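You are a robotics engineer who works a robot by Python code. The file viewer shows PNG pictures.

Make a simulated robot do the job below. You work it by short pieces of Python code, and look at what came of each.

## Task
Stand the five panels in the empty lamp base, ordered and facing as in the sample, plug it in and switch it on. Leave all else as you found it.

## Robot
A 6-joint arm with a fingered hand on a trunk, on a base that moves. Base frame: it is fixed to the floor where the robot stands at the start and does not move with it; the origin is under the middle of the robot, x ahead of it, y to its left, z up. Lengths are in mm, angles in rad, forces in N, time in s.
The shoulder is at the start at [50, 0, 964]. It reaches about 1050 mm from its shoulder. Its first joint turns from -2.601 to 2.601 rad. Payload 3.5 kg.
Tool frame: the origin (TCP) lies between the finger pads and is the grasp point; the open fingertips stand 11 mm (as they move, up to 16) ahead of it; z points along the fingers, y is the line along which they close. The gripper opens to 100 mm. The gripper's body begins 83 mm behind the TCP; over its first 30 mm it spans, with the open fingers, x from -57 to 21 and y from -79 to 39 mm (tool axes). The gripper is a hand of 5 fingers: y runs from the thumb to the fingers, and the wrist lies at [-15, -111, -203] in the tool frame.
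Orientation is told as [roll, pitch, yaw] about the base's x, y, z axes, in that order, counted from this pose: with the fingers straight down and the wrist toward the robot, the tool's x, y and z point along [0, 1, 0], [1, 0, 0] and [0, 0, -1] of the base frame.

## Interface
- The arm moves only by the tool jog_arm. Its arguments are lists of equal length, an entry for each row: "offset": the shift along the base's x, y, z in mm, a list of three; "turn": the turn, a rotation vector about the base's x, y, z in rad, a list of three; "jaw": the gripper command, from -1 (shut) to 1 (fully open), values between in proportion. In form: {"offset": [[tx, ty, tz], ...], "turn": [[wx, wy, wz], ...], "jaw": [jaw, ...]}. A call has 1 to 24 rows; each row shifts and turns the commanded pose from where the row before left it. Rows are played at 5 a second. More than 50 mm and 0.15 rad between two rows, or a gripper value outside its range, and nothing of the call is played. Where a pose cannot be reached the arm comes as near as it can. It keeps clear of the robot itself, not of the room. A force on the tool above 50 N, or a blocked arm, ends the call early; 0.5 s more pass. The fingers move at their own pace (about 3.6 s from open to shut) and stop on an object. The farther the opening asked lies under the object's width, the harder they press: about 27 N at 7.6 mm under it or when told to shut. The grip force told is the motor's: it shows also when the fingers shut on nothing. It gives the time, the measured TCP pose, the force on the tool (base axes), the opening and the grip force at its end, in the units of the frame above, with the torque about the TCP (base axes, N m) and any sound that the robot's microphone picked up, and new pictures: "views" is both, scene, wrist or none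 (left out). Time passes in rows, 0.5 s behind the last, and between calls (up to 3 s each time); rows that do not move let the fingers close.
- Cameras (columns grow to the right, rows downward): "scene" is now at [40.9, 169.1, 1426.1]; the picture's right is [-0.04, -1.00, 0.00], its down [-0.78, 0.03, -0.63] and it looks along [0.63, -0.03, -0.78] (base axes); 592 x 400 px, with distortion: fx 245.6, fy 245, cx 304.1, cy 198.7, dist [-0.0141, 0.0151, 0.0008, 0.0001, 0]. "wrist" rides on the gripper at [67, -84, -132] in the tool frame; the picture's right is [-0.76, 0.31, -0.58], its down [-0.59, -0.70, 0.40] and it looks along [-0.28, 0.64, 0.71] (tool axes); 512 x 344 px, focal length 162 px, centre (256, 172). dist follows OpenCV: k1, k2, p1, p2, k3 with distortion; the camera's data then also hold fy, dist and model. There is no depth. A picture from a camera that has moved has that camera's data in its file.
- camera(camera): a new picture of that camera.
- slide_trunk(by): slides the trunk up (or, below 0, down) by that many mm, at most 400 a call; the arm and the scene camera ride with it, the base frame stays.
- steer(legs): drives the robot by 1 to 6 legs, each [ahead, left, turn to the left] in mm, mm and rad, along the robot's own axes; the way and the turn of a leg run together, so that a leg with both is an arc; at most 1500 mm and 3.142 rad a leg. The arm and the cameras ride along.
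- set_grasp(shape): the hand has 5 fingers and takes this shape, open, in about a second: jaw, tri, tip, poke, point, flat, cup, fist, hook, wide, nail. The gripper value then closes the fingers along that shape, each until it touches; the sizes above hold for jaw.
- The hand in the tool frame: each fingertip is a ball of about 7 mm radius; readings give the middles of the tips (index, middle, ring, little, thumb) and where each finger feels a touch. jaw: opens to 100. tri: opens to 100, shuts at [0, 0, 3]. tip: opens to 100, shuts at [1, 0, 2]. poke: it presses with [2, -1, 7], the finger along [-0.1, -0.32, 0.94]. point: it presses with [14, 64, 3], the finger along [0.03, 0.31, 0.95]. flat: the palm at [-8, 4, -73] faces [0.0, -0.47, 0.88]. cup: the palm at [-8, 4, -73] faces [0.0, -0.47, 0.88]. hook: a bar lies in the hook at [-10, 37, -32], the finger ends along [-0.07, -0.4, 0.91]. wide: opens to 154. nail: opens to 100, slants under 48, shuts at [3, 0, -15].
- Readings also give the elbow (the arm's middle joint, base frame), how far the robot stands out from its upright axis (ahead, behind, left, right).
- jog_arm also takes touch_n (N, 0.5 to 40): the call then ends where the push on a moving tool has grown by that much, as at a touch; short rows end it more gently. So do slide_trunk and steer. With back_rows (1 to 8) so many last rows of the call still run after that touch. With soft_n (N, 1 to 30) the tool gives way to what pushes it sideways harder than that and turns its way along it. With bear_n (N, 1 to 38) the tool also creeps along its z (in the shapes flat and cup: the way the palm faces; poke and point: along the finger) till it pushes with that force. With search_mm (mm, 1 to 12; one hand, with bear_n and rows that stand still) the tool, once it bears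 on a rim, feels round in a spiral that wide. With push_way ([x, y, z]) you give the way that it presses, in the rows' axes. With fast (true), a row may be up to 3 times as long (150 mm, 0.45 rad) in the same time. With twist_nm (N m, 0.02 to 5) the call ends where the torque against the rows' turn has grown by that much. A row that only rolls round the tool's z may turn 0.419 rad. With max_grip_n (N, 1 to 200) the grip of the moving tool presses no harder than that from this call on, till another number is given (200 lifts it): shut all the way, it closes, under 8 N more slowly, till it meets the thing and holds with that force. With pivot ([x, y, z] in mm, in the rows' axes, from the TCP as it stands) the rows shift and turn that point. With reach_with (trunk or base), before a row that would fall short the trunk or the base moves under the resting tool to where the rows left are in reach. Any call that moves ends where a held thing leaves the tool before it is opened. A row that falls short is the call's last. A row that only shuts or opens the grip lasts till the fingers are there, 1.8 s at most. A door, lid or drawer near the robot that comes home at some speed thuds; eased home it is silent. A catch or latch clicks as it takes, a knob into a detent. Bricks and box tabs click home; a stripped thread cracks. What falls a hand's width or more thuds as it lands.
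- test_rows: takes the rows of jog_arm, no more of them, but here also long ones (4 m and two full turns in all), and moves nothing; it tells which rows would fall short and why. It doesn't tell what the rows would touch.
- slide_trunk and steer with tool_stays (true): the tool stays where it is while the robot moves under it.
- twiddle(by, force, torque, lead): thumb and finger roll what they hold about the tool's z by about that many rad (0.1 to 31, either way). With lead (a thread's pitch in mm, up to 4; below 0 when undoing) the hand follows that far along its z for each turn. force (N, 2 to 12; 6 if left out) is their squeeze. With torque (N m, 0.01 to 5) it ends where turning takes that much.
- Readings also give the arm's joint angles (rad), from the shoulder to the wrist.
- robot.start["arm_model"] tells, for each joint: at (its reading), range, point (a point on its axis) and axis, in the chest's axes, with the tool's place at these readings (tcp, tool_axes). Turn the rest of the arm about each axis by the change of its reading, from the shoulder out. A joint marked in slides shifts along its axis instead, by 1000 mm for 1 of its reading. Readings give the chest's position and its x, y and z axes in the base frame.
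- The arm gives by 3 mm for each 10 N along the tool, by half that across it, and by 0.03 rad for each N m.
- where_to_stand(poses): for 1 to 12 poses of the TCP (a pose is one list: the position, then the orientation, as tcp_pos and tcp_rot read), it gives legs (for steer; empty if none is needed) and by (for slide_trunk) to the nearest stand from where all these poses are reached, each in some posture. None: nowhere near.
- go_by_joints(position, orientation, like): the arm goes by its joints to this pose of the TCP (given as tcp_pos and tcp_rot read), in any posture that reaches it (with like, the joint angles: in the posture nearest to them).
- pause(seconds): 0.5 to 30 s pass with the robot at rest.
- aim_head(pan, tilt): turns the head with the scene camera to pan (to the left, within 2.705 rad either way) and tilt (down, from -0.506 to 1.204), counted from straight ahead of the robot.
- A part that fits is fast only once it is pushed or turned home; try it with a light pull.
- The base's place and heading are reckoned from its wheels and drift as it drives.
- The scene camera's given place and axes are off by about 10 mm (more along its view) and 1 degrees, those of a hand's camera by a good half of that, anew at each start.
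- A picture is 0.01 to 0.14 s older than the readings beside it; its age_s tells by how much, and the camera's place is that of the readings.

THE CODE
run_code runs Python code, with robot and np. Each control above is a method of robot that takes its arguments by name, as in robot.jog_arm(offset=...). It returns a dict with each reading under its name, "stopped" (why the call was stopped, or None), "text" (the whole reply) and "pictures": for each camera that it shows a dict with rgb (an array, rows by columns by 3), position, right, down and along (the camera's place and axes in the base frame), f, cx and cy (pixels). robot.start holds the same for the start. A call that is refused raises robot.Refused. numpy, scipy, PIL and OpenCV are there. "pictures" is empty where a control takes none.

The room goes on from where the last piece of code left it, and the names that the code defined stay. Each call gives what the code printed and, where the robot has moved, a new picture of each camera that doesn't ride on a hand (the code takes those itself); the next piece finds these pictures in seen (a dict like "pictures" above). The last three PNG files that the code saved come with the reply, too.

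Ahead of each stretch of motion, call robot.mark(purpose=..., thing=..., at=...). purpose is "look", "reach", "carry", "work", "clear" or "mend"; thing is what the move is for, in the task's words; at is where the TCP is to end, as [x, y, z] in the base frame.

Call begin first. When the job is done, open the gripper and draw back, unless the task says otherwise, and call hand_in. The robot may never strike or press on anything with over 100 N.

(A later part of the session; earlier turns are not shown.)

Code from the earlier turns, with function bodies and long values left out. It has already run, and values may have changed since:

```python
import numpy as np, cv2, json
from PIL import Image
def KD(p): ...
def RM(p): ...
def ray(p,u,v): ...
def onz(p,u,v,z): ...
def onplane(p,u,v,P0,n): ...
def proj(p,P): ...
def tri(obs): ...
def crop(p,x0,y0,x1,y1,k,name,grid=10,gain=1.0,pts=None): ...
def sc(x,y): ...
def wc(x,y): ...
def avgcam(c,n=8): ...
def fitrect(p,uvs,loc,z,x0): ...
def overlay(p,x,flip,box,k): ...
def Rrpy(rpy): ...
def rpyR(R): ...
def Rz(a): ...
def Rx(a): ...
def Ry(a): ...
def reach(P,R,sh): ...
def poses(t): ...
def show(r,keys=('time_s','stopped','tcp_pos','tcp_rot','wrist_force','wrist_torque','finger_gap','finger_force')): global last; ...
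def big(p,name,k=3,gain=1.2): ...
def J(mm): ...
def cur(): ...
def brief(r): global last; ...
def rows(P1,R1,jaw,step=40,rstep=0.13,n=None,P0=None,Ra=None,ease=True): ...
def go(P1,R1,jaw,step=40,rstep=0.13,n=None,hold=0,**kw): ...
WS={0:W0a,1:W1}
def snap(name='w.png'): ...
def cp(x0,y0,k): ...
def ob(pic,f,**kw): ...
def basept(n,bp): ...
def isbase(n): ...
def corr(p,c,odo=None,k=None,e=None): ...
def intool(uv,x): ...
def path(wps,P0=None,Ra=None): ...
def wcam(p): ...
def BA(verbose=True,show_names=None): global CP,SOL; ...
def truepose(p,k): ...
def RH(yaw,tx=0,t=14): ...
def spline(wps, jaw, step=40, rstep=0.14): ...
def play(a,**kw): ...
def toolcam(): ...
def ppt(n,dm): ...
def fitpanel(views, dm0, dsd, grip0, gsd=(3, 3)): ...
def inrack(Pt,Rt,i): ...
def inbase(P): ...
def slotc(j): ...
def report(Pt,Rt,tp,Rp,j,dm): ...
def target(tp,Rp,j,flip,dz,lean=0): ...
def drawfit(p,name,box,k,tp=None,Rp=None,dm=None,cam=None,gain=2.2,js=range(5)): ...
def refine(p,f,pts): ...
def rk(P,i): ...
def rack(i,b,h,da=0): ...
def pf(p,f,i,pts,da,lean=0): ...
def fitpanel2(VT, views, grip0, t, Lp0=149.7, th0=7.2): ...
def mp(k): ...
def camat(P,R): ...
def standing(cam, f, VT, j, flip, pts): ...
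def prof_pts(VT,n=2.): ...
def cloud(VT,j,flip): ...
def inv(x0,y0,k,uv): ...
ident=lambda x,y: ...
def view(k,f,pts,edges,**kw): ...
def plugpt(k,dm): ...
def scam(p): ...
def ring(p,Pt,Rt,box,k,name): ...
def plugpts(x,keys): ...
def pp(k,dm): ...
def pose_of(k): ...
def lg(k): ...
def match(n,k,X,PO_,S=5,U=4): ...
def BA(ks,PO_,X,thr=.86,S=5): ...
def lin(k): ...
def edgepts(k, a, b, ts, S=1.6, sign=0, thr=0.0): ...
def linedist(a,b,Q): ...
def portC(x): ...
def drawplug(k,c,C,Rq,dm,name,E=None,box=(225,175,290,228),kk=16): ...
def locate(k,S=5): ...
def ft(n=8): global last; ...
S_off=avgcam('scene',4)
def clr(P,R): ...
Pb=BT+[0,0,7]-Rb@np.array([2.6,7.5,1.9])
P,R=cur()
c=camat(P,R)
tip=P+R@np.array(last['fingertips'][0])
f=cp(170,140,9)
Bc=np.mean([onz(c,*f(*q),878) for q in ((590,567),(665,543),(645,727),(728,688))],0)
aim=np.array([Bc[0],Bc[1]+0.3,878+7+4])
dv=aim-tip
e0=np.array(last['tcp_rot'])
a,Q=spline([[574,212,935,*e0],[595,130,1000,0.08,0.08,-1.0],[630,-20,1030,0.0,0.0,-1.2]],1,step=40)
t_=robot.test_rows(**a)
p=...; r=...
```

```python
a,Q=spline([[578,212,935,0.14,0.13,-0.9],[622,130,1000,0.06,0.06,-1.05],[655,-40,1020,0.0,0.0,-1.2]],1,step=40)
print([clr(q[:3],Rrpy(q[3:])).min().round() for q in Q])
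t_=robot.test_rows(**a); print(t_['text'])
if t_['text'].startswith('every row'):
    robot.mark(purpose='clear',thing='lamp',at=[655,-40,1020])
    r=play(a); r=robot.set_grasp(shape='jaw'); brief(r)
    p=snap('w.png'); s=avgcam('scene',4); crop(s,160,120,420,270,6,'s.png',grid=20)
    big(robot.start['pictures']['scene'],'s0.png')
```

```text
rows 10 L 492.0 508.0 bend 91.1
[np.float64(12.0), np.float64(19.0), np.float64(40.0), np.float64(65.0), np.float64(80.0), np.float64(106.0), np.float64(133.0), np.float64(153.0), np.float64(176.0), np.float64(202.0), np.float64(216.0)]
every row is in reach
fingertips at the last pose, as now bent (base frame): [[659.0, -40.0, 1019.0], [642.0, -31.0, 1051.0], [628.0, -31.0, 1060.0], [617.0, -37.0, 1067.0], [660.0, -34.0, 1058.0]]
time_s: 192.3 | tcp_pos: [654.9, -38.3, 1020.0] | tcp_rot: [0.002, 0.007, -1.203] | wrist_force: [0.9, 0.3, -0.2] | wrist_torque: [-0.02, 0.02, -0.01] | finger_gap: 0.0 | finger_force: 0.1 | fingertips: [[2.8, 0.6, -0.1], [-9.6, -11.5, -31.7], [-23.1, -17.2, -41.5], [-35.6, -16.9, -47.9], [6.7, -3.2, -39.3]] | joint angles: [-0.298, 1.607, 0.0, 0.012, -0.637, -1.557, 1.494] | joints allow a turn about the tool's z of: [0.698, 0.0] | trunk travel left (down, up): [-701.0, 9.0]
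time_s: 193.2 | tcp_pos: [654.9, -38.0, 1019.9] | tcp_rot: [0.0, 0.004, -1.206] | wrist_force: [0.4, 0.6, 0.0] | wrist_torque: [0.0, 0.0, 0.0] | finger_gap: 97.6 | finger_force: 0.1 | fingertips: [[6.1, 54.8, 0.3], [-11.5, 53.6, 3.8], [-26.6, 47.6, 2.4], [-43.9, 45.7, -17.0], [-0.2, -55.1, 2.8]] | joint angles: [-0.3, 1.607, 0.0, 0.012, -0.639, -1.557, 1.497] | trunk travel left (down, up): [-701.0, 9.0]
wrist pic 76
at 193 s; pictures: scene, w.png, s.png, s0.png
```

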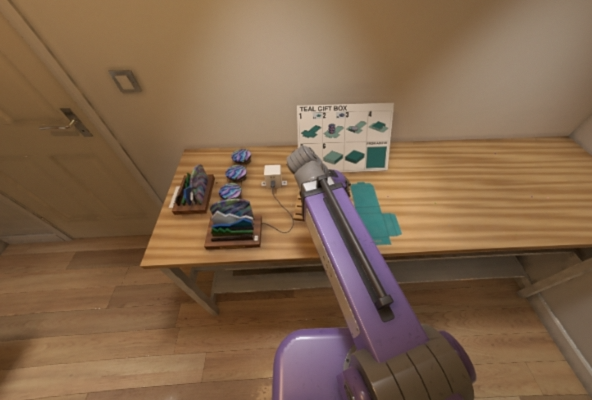

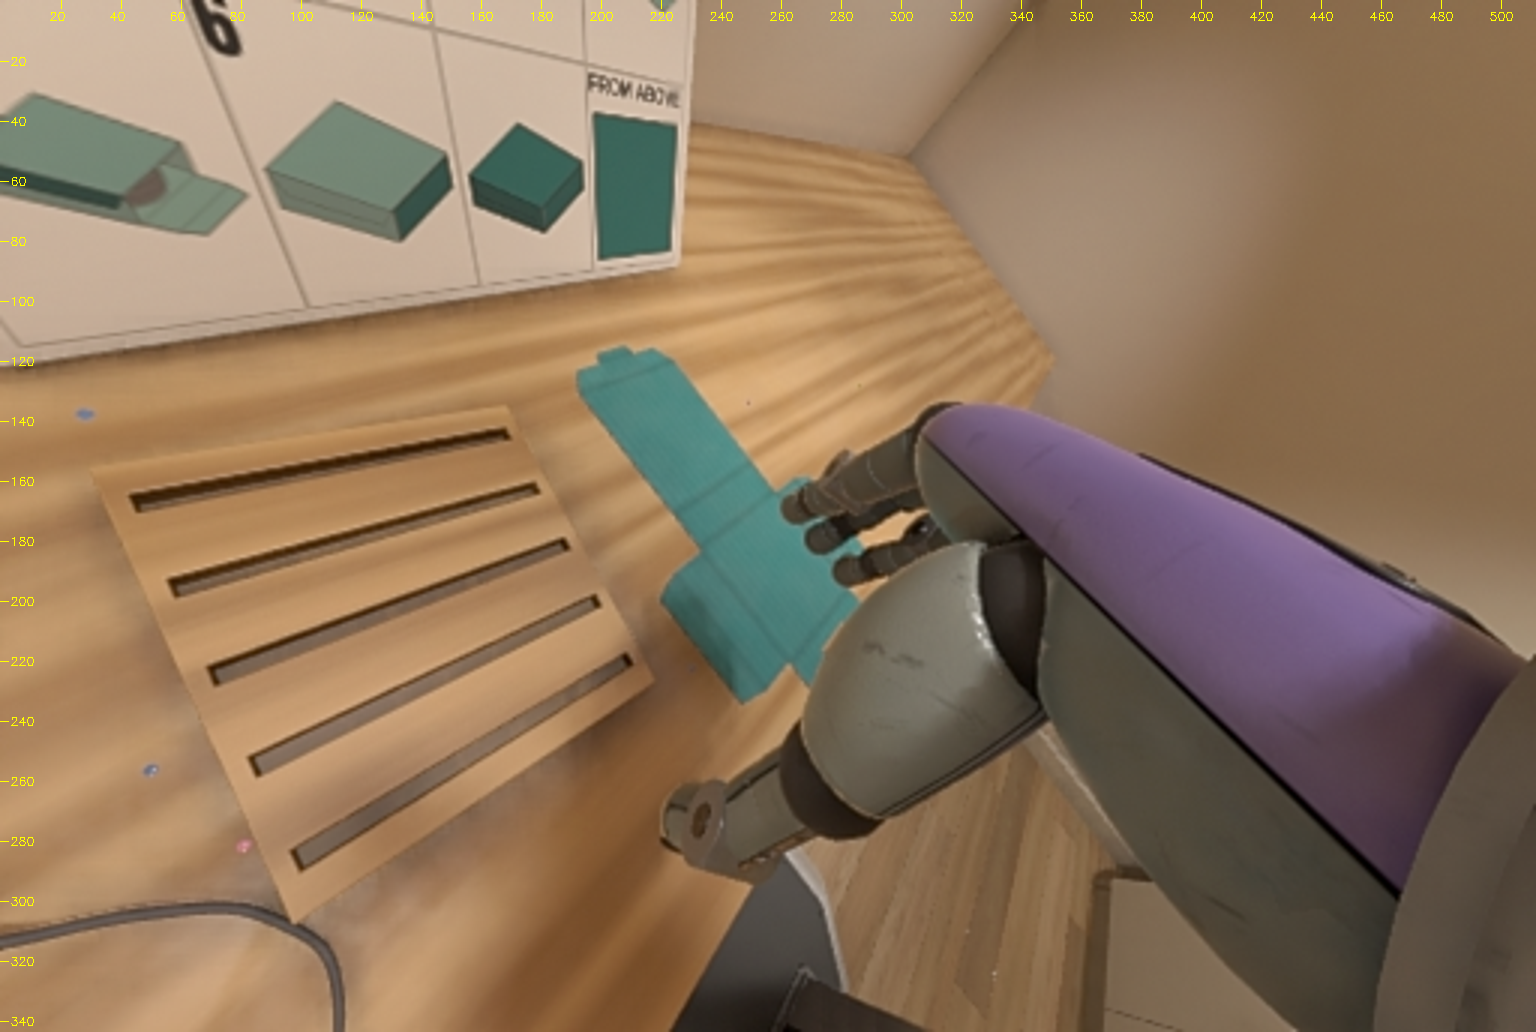

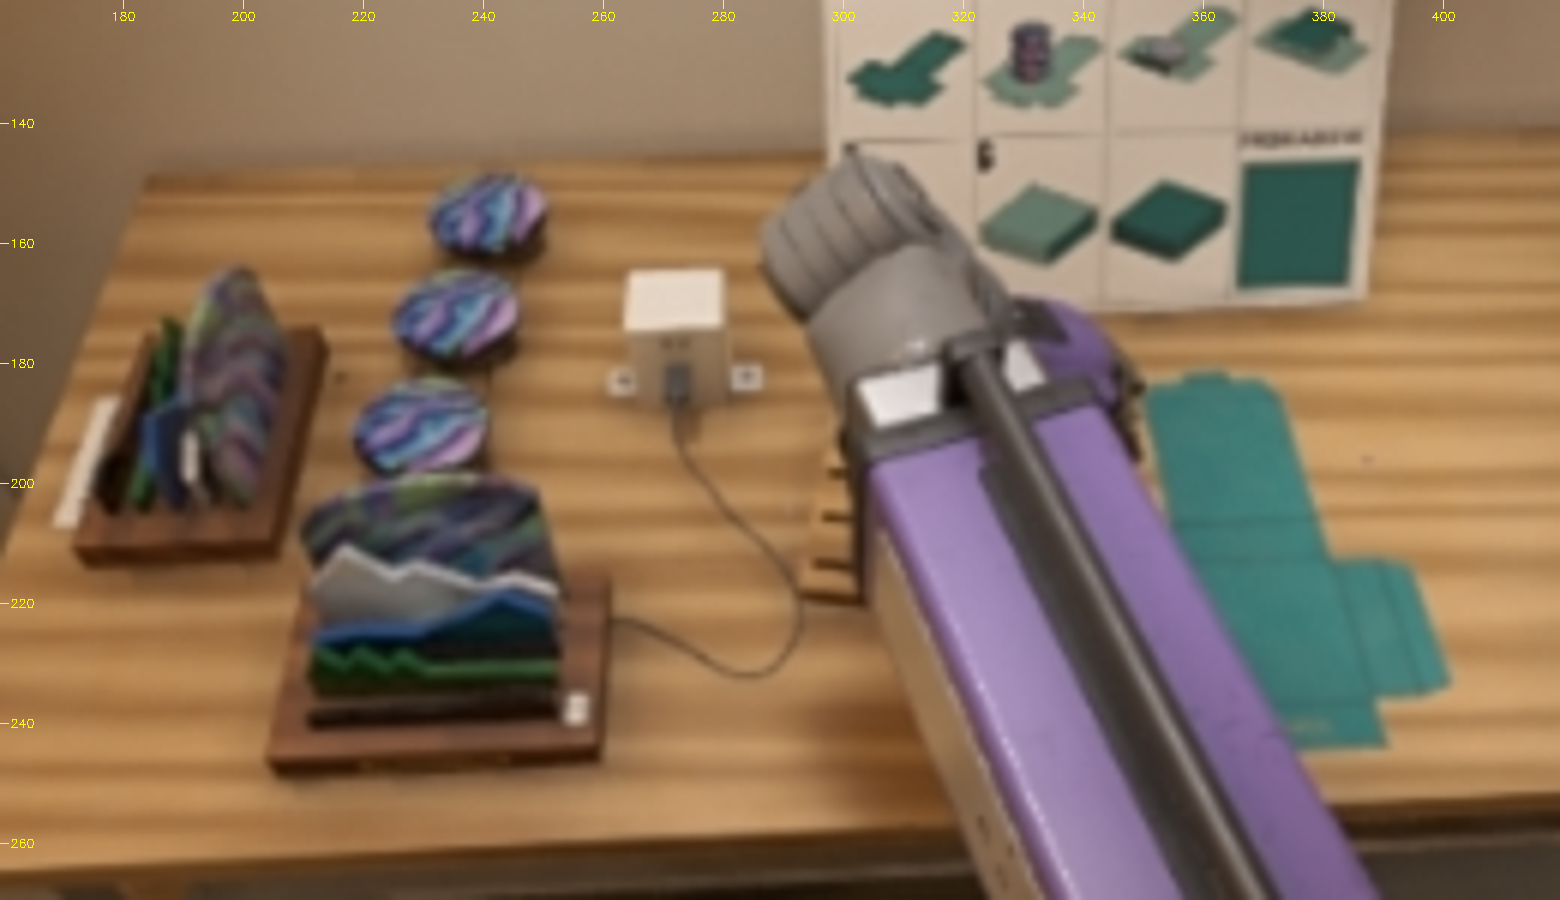

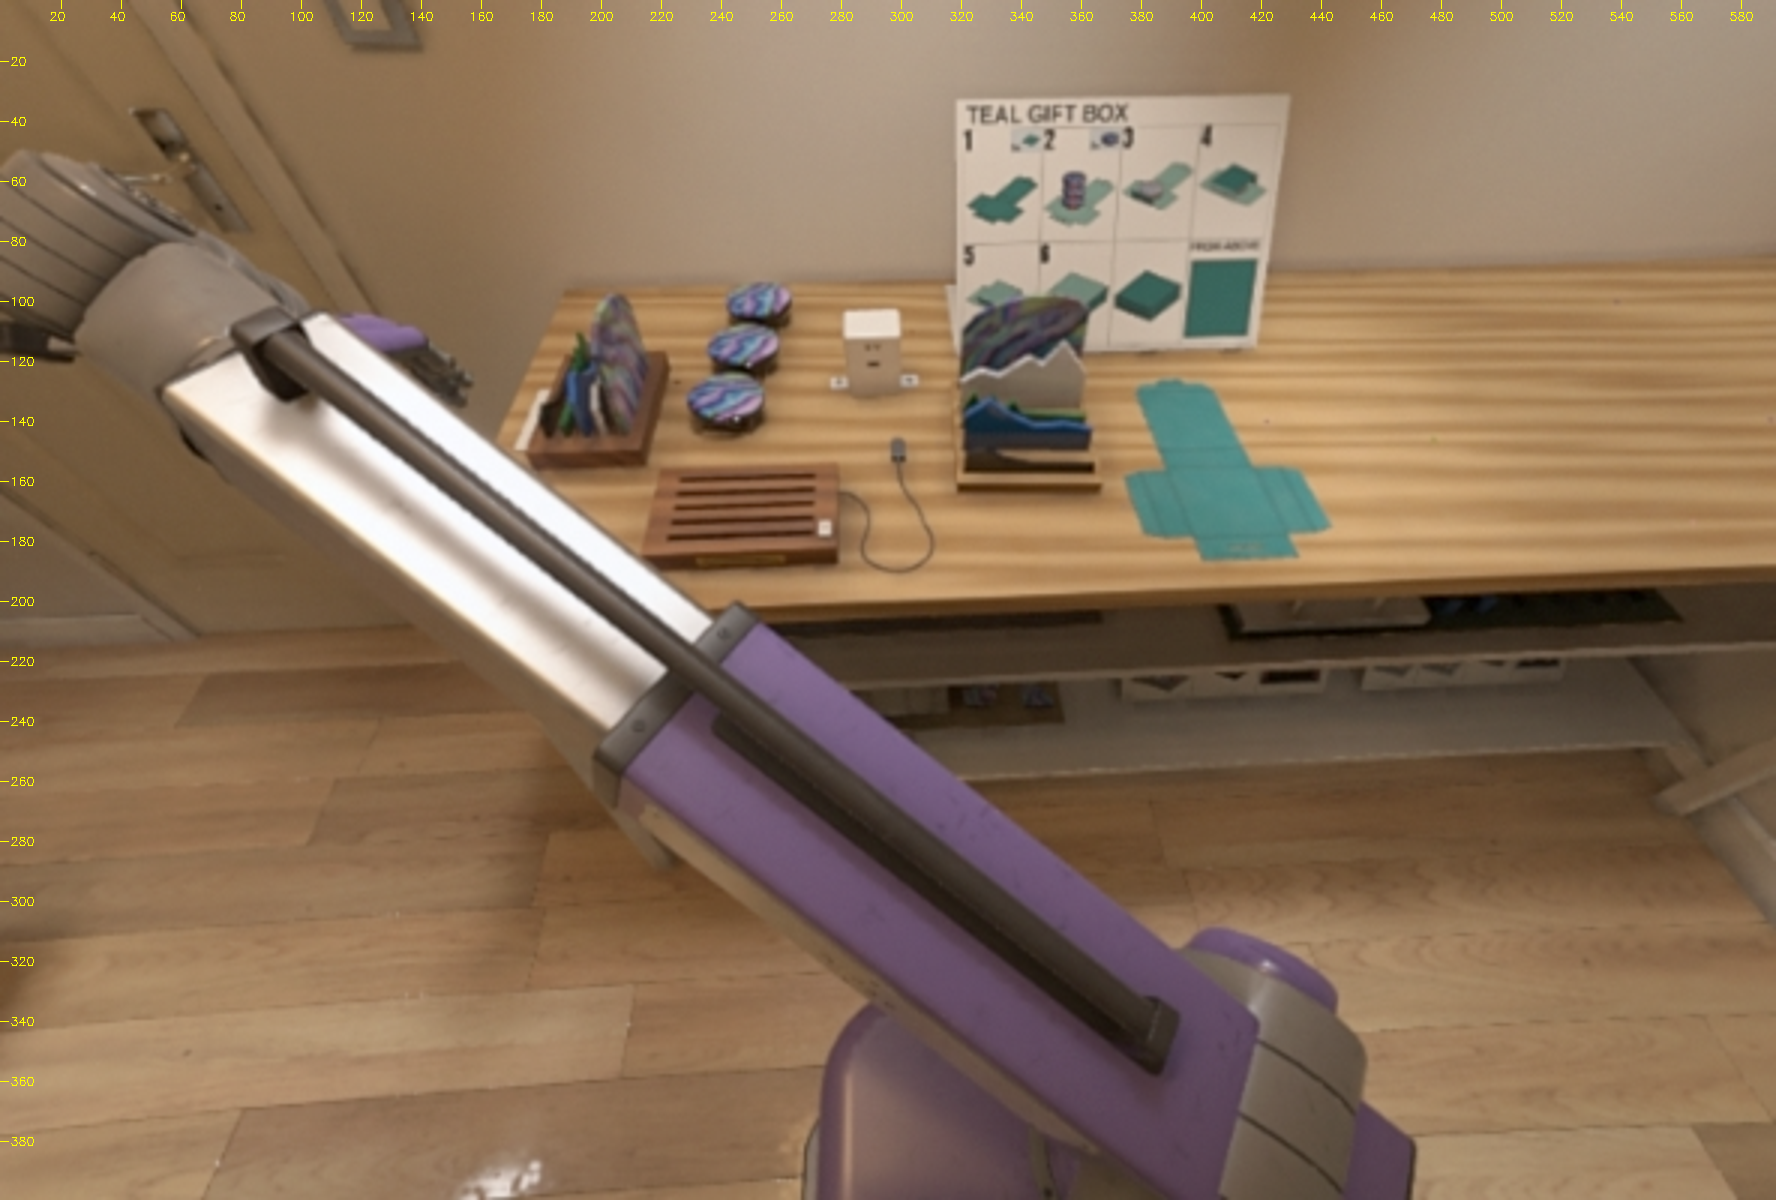

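```python
s=avgcam('scene',4)
for n,im in (('off',S_off),('now',s)):
    I=im['rgb'].astype(float); print(n,'white',I[216:221,215:226].mean((0,1)).round(),'sky',I[203:210,222:238].mean((0,1)).round(),'table',I[225:245,170:195].mean((0,1)).round(),'sample',I[175:195,194:202].mean((0,1)).round())
ims=[]
for im in (S_off,s):
    crop(im,160,155,270,255,7,'c.png',grid=20); ims.append(np.array(Image.open('c.png')))
Image.fromarray(np.hstack(ims)).save('c.png')
```

```text
off white [89. 74. 64.] sky [51. 46. 42.] table [175. 126.  76.] sample [81. 70. 71.]
now white [106.  99.  92.] sky [67. 69. 73.] table [175. 127.  76.] sample [82. 72. 72.]
at 193 s; pictures: c.png
```

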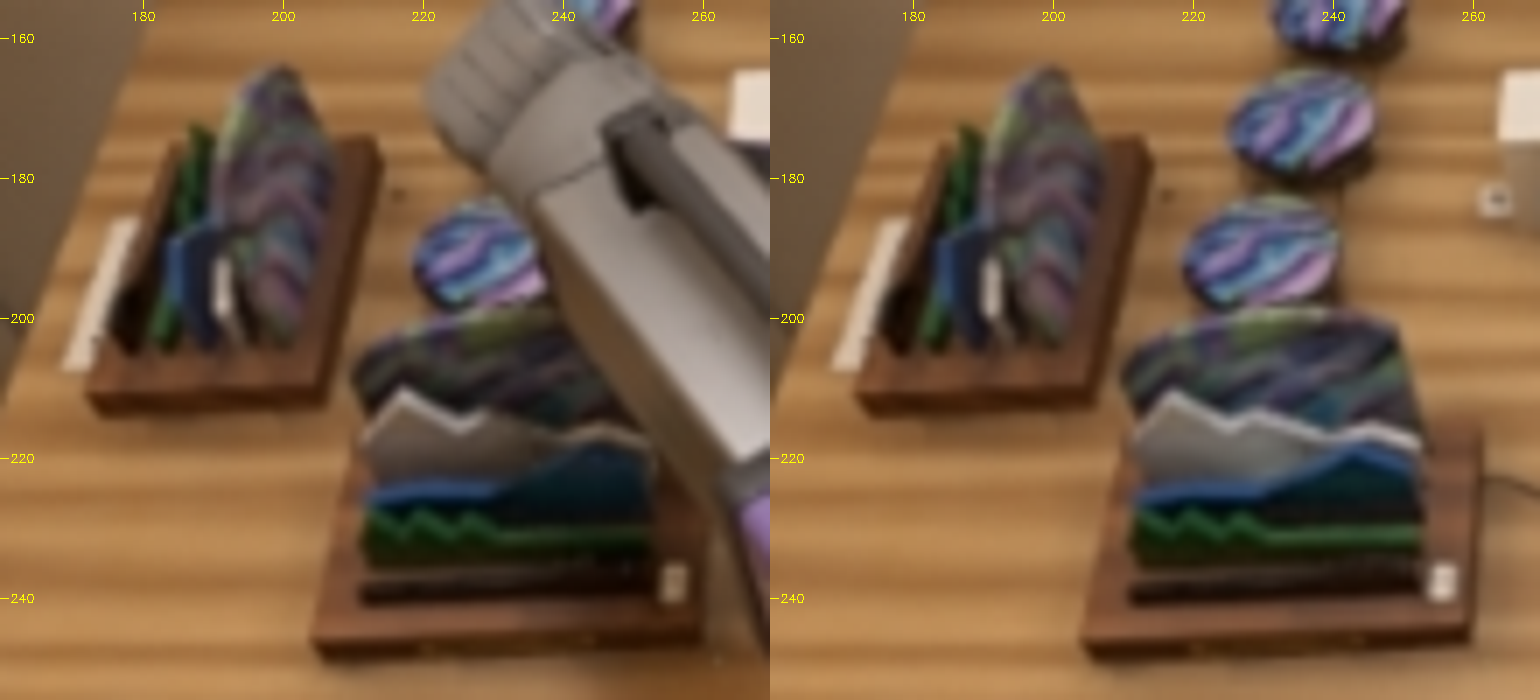

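Request:
hand_in()

```text
Handed in.
```

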